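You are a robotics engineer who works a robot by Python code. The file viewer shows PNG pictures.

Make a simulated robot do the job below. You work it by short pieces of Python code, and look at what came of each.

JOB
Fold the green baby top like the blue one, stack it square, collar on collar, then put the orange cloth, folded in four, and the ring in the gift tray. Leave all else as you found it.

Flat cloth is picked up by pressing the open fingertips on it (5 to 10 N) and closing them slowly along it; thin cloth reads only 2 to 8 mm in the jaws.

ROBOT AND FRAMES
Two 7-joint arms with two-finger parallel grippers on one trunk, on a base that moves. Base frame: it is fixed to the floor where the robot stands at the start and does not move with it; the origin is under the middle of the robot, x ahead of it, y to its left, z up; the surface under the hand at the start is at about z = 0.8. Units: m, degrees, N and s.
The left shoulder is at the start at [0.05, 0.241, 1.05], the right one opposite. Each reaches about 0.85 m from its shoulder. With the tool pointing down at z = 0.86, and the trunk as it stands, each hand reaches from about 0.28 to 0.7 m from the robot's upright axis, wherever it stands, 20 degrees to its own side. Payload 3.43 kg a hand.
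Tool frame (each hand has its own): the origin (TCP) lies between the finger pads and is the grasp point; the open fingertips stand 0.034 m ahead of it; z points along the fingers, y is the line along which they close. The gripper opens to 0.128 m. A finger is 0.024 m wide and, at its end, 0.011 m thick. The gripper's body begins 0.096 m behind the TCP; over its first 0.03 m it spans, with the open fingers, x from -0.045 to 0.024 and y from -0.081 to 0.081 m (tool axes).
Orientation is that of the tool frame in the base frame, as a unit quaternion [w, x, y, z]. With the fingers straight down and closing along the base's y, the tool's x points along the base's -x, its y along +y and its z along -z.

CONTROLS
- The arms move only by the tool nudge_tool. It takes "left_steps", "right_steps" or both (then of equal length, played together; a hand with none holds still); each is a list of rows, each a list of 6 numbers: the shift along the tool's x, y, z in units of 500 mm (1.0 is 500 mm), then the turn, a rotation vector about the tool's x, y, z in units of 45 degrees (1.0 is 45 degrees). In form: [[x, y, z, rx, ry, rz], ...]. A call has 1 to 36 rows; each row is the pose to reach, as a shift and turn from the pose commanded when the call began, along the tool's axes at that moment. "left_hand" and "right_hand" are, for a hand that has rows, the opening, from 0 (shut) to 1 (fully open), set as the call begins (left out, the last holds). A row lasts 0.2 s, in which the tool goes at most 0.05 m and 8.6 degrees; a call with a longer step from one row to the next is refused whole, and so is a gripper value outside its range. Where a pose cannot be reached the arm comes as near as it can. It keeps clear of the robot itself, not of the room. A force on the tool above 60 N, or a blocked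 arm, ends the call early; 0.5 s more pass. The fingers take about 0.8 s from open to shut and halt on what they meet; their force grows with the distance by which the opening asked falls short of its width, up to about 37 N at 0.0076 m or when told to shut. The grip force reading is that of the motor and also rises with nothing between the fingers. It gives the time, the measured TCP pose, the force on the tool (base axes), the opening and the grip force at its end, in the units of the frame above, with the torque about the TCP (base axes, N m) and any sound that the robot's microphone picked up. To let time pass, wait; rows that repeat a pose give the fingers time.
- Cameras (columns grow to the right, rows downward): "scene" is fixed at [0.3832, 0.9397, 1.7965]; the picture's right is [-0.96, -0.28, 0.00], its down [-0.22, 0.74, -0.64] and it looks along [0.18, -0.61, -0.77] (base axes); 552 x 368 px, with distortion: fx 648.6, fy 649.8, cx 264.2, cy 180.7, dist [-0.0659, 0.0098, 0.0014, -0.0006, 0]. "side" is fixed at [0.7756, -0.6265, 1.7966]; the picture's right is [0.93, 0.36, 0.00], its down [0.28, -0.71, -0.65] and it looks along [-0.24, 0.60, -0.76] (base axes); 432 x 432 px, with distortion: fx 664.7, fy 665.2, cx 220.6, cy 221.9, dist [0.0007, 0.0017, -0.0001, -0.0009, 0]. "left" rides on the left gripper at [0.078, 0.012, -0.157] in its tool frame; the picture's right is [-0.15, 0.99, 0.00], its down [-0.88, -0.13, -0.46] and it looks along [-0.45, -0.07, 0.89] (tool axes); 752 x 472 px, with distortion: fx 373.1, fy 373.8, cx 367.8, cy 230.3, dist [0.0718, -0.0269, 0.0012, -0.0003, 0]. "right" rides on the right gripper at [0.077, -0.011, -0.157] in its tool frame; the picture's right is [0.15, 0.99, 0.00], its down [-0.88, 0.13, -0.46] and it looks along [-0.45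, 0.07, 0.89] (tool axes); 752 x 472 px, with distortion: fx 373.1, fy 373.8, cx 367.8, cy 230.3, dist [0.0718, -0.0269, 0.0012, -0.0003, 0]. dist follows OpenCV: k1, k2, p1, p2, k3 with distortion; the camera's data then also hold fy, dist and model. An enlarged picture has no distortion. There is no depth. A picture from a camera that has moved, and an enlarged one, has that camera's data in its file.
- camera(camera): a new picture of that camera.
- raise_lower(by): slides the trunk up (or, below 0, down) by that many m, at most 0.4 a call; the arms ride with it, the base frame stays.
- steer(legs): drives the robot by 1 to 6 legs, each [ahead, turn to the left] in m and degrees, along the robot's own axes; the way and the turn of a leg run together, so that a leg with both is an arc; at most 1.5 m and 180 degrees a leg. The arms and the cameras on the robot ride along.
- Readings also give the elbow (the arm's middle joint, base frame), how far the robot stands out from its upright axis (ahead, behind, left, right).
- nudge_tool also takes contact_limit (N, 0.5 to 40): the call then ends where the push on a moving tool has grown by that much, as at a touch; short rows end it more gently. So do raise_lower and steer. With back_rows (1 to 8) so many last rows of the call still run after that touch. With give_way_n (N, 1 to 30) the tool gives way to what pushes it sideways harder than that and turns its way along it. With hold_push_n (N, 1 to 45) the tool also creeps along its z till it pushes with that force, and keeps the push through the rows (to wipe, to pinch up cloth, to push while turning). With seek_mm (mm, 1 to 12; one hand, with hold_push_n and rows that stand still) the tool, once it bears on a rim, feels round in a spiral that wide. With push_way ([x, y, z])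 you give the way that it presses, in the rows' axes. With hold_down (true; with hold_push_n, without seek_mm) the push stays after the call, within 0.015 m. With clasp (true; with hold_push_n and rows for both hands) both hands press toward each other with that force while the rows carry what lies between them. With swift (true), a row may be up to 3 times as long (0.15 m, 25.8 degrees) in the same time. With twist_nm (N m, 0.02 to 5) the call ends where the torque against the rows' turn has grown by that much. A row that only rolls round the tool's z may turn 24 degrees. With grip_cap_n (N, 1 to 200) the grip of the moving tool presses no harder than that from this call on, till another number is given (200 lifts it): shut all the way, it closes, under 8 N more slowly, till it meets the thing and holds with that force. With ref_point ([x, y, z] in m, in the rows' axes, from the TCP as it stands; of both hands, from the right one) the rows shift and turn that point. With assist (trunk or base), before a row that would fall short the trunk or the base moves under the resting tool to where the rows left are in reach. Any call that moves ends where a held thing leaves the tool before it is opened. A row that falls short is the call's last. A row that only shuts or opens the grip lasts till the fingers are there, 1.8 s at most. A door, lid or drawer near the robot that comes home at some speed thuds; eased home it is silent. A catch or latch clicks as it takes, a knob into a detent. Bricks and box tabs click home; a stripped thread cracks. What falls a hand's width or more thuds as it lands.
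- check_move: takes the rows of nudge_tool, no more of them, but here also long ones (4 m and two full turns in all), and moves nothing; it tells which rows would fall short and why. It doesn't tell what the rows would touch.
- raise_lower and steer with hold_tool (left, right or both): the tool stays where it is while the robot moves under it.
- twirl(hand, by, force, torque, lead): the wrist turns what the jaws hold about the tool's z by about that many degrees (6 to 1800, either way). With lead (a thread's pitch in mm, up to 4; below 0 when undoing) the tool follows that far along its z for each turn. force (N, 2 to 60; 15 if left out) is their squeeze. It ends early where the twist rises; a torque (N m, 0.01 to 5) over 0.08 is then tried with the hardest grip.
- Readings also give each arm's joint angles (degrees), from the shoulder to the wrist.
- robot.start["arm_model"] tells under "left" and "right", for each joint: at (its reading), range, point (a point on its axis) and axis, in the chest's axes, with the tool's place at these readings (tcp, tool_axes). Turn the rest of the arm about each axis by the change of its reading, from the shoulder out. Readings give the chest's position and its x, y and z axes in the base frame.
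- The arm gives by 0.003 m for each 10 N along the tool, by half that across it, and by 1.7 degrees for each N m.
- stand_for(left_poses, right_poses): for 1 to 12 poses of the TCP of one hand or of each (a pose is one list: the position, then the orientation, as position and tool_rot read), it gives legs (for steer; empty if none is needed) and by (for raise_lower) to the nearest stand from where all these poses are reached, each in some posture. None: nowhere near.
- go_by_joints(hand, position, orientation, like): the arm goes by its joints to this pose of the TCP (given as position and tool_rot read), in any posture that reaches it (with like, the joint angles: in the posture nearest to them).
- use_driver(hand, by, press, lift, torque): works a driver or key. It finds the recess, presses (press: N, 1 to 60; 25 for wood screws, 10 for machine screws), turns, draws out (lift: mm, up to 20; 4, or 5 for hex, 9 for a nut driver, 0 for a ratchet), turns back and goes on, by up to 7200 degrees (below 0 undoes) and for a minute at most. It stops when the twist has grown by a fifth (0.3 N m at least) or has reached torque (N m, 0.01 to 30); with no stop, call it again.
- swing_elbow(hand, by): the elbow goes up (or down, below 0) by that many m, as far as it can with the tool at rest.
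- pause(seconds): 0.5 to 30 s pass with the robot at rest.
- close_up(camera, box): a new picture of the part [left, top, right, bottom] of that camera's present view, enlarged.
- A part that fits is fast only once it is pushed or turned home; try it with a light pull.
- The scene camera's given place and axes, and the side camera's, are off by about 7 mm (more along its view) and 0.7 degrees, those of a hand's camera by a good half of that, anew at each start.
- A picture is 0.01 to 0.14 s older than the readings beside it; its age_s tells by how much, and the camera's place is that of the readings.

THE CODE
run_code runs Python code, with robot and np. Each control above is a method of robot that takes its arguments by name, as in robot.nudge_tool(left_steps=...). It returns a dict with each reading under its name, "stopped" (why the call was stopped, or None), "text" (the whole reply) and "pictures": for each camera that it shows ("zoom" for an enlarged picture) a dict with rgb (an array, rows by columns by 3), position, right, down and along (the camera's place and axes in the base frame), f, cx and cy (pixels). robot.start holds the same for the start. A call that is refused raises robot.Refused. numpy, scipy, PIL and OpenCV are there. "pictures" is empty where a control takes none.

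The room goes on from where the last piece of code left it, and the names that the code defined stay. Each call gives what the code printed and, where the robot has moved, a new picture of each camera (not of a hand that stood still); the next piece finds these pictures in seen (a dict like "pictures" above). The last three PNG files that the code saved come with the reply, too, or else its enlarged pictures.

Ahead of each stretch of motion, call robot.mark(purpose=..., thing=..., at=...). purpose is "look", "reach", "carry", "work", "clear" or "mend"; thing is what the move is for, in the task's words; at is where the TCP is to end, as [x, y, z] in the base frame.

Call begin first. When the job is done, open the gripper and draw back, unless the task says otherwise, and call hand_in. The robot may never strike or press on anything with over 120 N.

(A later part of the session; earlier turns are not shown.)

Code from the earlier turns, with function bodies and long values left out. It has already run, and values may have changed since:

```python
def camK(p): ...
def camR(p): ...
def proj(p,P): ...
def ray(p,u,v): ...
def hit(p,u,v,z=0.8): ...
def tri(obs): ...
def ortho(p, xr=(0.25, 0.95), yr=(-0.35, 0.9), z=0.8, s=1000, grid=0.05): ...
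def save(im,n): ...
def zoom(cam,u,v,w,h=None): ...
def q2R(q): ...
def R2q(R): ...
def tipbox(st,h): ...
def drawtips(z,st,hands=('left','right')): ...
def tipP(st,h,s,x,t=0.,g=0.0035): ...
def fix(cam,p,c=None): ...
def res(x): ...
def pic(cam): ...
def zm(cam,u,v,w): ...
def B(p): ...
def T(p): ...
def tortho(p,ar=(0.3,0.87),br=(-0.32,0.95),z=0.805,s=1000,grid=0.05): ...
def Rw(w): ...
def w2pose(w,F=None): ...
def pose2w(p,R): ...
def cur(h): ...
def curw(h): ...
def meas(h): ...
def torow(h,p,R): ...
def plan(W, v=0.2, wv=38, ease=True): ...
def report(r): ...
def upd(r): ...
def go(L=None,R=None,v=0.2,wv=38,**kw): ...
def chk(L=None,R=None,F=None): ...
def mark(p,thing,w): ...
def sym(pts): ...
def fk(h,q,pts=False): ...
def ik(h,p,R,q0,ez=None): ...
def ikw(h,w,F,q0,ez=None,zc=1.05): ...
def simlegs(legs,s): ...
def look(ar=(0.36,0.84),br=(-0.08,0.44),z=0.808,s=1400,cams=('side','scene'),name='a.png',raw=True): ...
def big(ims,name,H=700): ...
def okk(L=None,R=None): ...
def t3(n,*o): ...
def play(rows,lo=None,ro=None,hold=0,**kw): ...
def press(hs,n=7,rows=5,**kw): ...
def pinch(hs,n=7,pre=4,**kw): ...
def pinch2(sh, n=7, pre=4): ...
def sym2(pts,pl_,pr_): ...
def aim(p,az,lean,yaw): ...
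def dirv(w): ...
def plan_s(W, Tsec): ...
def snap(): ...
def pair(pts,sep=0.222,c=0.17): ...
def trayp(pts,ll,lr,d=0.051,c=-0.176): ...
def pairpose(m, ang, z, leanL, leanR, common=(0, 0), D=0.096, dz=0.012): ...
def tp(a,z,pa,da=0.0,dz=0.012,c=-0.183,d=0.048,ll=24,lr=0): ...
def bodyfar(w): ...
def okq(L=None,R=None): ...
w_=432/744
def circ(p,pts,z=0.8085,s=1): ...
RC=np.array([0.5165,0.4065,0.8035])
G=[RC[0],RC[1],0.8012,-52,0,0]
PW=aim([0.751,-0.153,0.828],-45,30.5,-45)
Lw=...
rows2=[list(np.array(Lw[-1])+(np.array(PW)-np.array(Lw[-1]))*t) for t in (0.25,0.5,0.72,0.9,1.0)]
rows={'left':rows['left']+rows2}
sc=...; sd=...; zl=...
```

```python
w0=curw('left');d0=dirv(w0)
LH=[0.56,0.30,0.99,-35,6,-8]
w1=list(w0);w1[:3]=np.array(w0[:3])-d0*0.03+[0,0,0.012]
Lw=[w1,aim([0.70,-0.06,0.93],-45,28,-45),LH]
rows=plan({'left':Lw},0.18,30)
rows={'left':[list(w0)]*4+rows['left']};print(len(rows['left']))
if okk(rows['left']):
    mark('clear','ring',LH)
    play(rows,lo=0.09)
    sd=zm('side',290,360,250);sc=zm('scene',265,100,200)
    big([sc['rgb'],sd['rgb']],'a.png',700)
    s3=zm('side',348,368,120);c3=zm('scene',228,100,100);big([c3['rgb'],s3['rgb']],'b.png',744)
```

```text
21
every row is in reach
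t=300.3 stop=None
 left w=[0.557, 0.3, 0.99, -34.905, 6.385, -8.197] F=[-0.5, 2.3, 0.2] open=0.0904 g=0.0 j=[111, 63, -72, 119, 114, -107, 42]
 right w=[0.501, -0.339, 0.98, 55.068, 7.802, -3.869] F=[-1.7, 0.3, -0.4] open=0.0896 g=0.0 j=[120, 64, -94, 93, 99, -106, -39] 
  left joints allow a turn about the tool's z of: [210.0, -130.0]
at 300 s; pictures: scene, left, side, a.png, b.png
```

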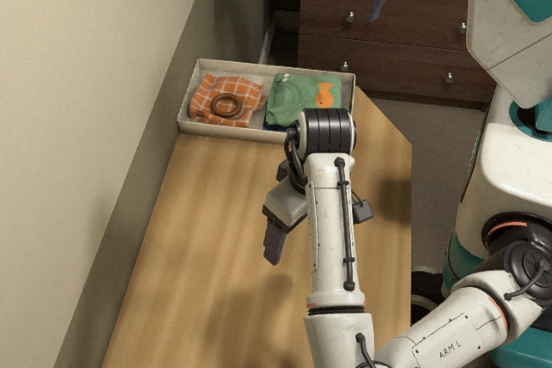

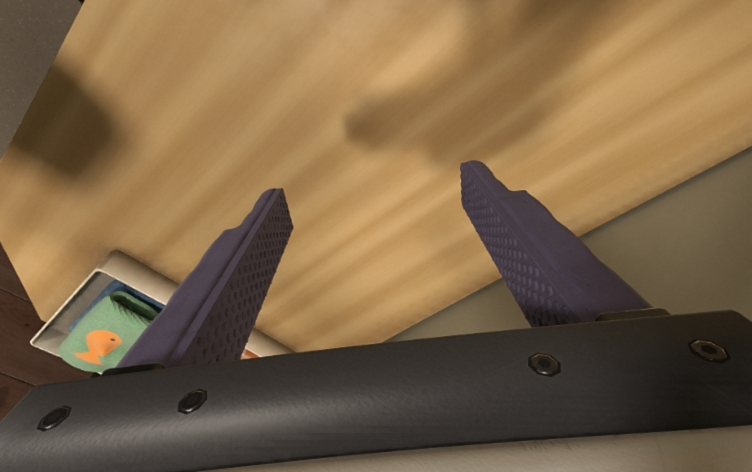

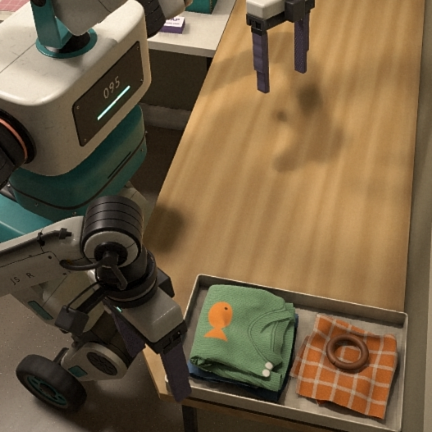

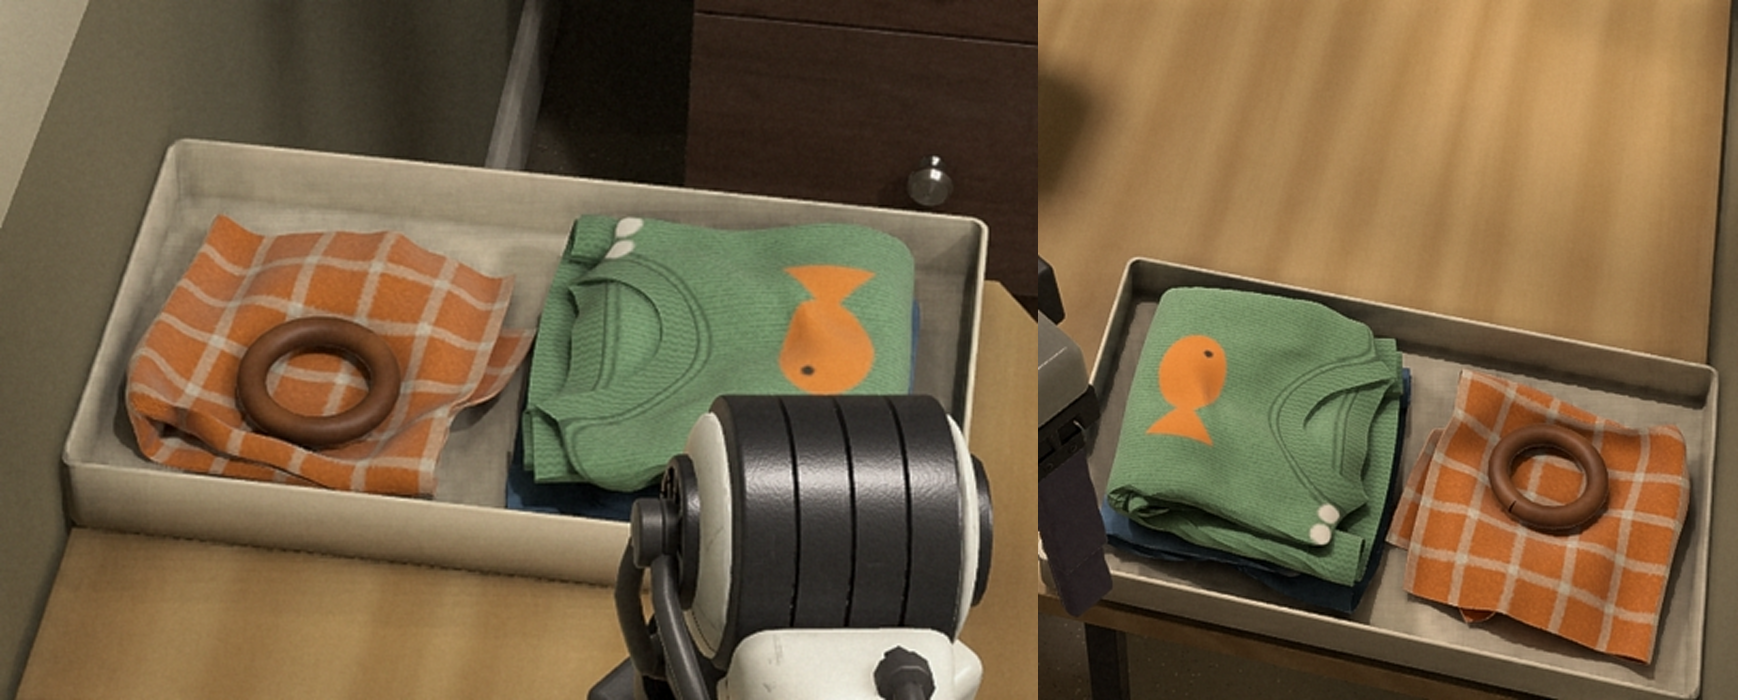

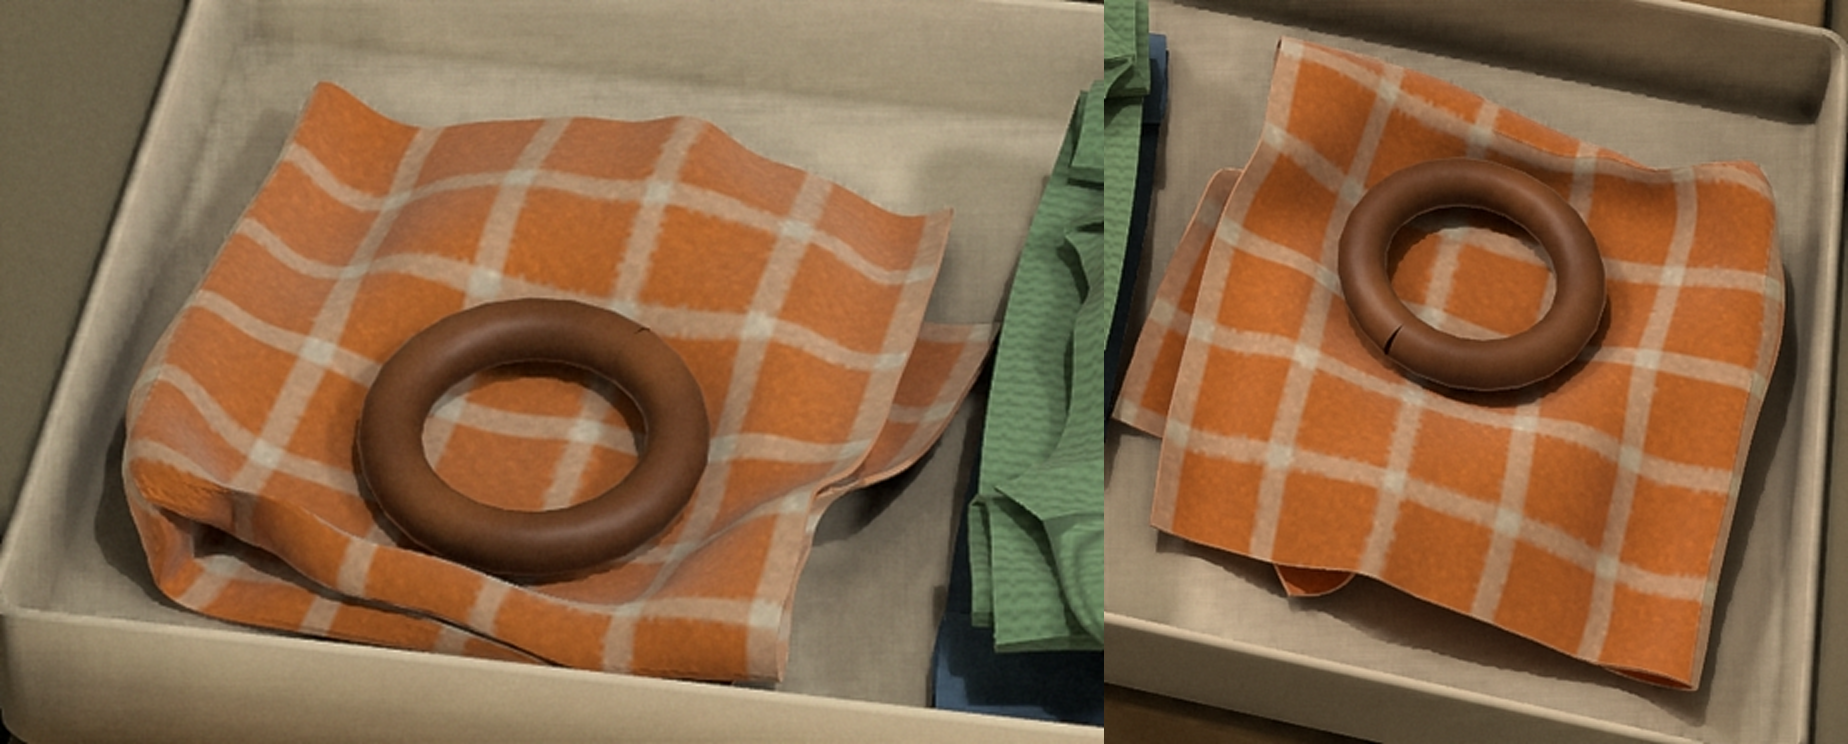

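```python
t3('ring centre',(c3,534/2,437/2),(s3,(1472-1104)*w_,274*w_))
t3('top corner',(c3,952/2,209/2),(s3,(1151-1104)*w_,525*w_))
t3('fold right',(c3,320/2,83/2),(s3,(1694-1104)*w_,686*w_))
t3('near left',(c3,778/2,678/2),(s3,(1282-1104)*w_,40*w_))
a0=robot.start['pictures'];n1=robot.camera(camera='side')['pictures']['side']['rgb'];n2=robot.camera(camera='scene')['pictures']['scene']['rgb']
big([a0['side']['rgb'],n1],'a.png',864);big([a0['scene']['rgb'],n2],'b.png',560)
look(ar=(0.46,0.86),br=(-0.30,-0.05),z=0.845,s=2000,name='c.png');
```

```text
ring centre [ 0.7563 -0.1555  0.8184] [0.0008, 0.0008]
top corner [ 0.6846 -0.2429  0.8116] [0.0005, 0.0005]
fold right [ 0.822  -0.2574  0.8168] [0.0015, 0.0015]
near left [ 0.6969 -0.0948  0.819 ] [0.0008, 0.0008]
at 300 s; pictures: a.png, b.png, c.png
```

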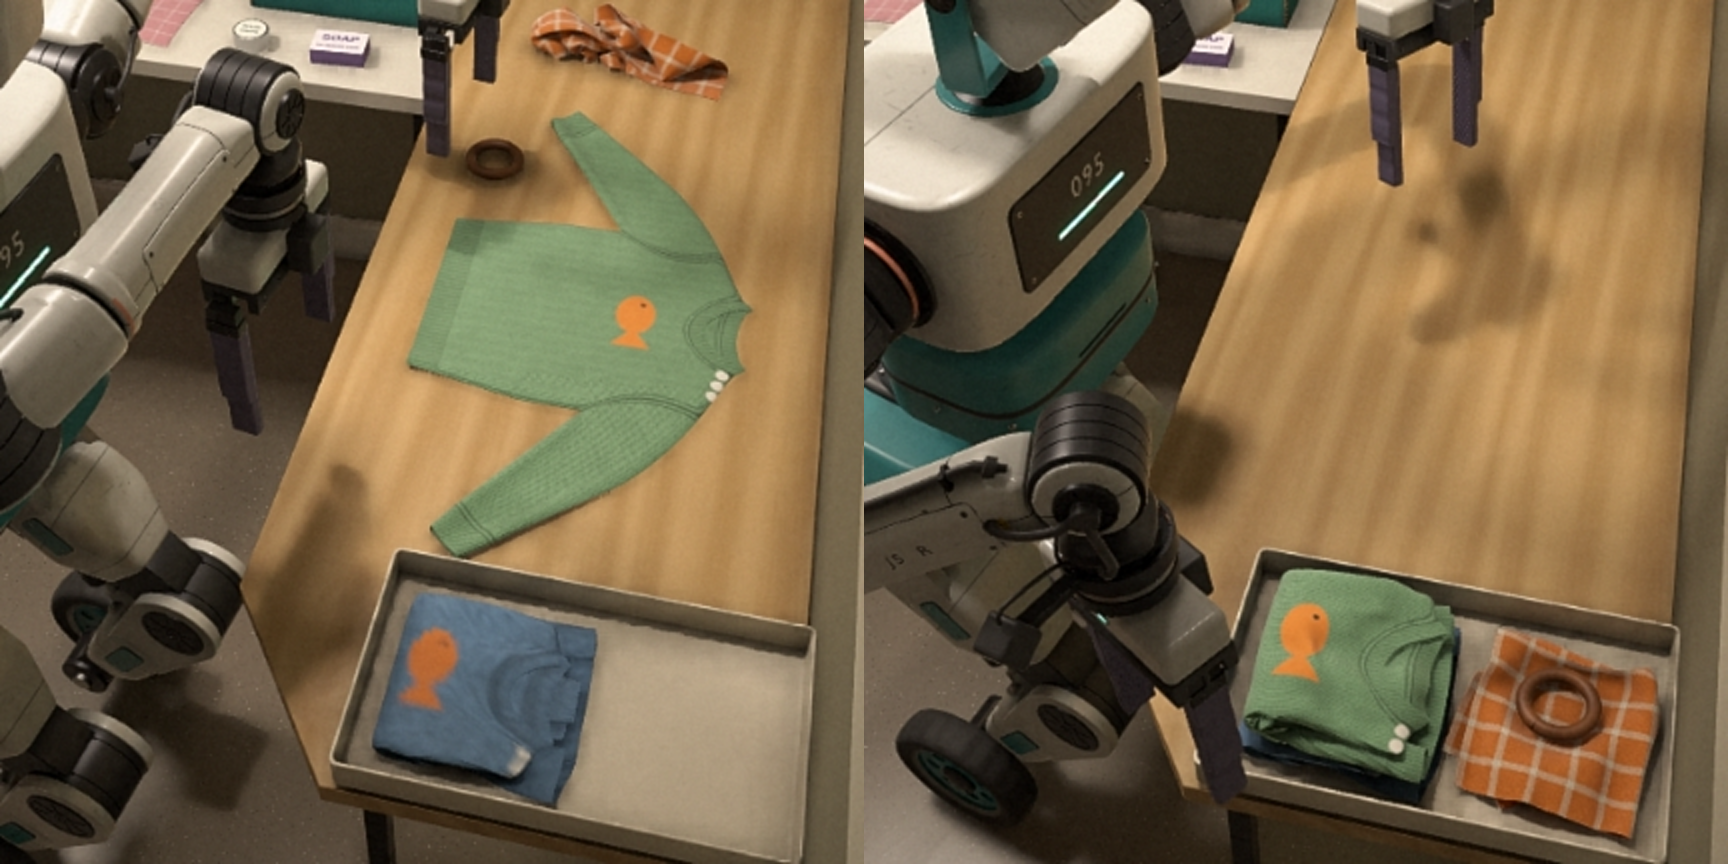

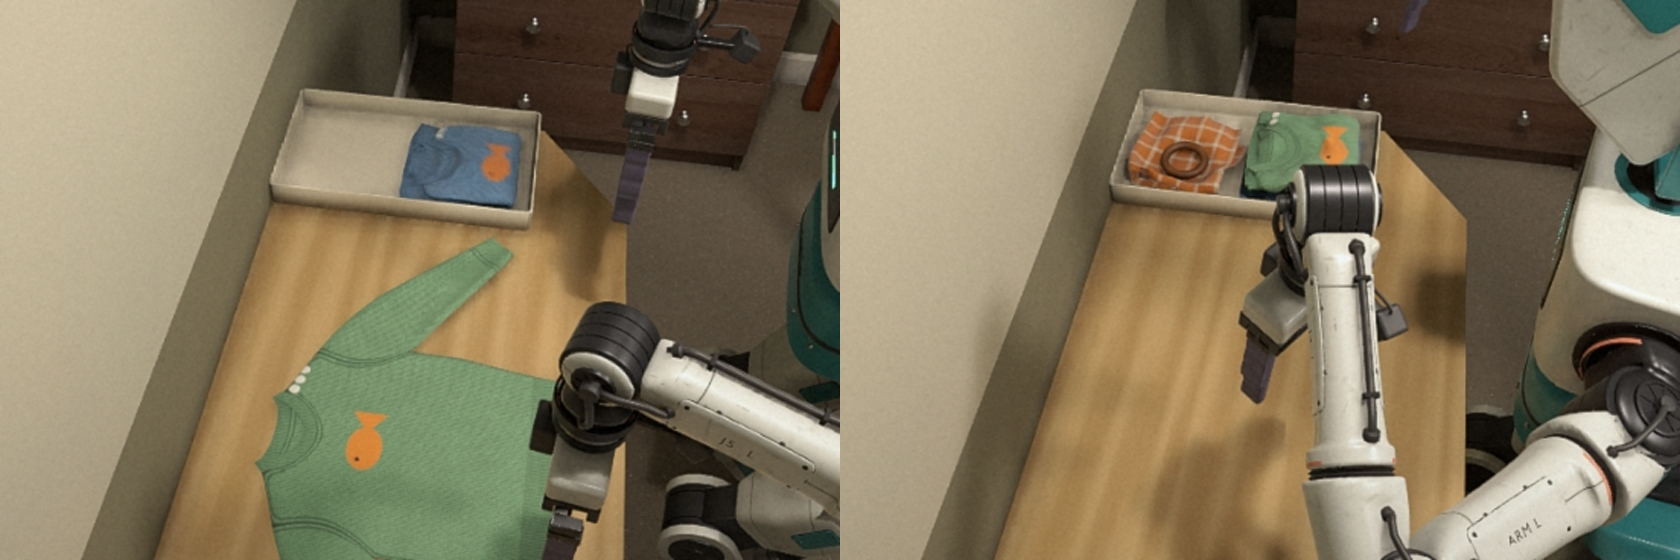

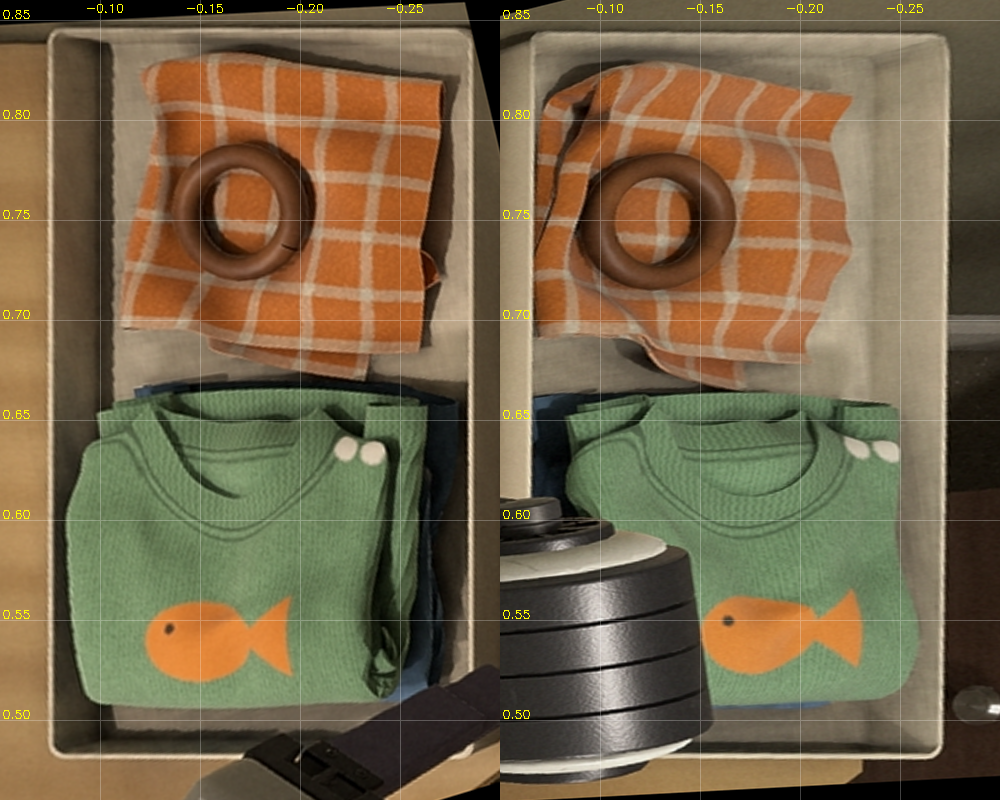

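Request:
hand_in()

```text
Handed in.
```

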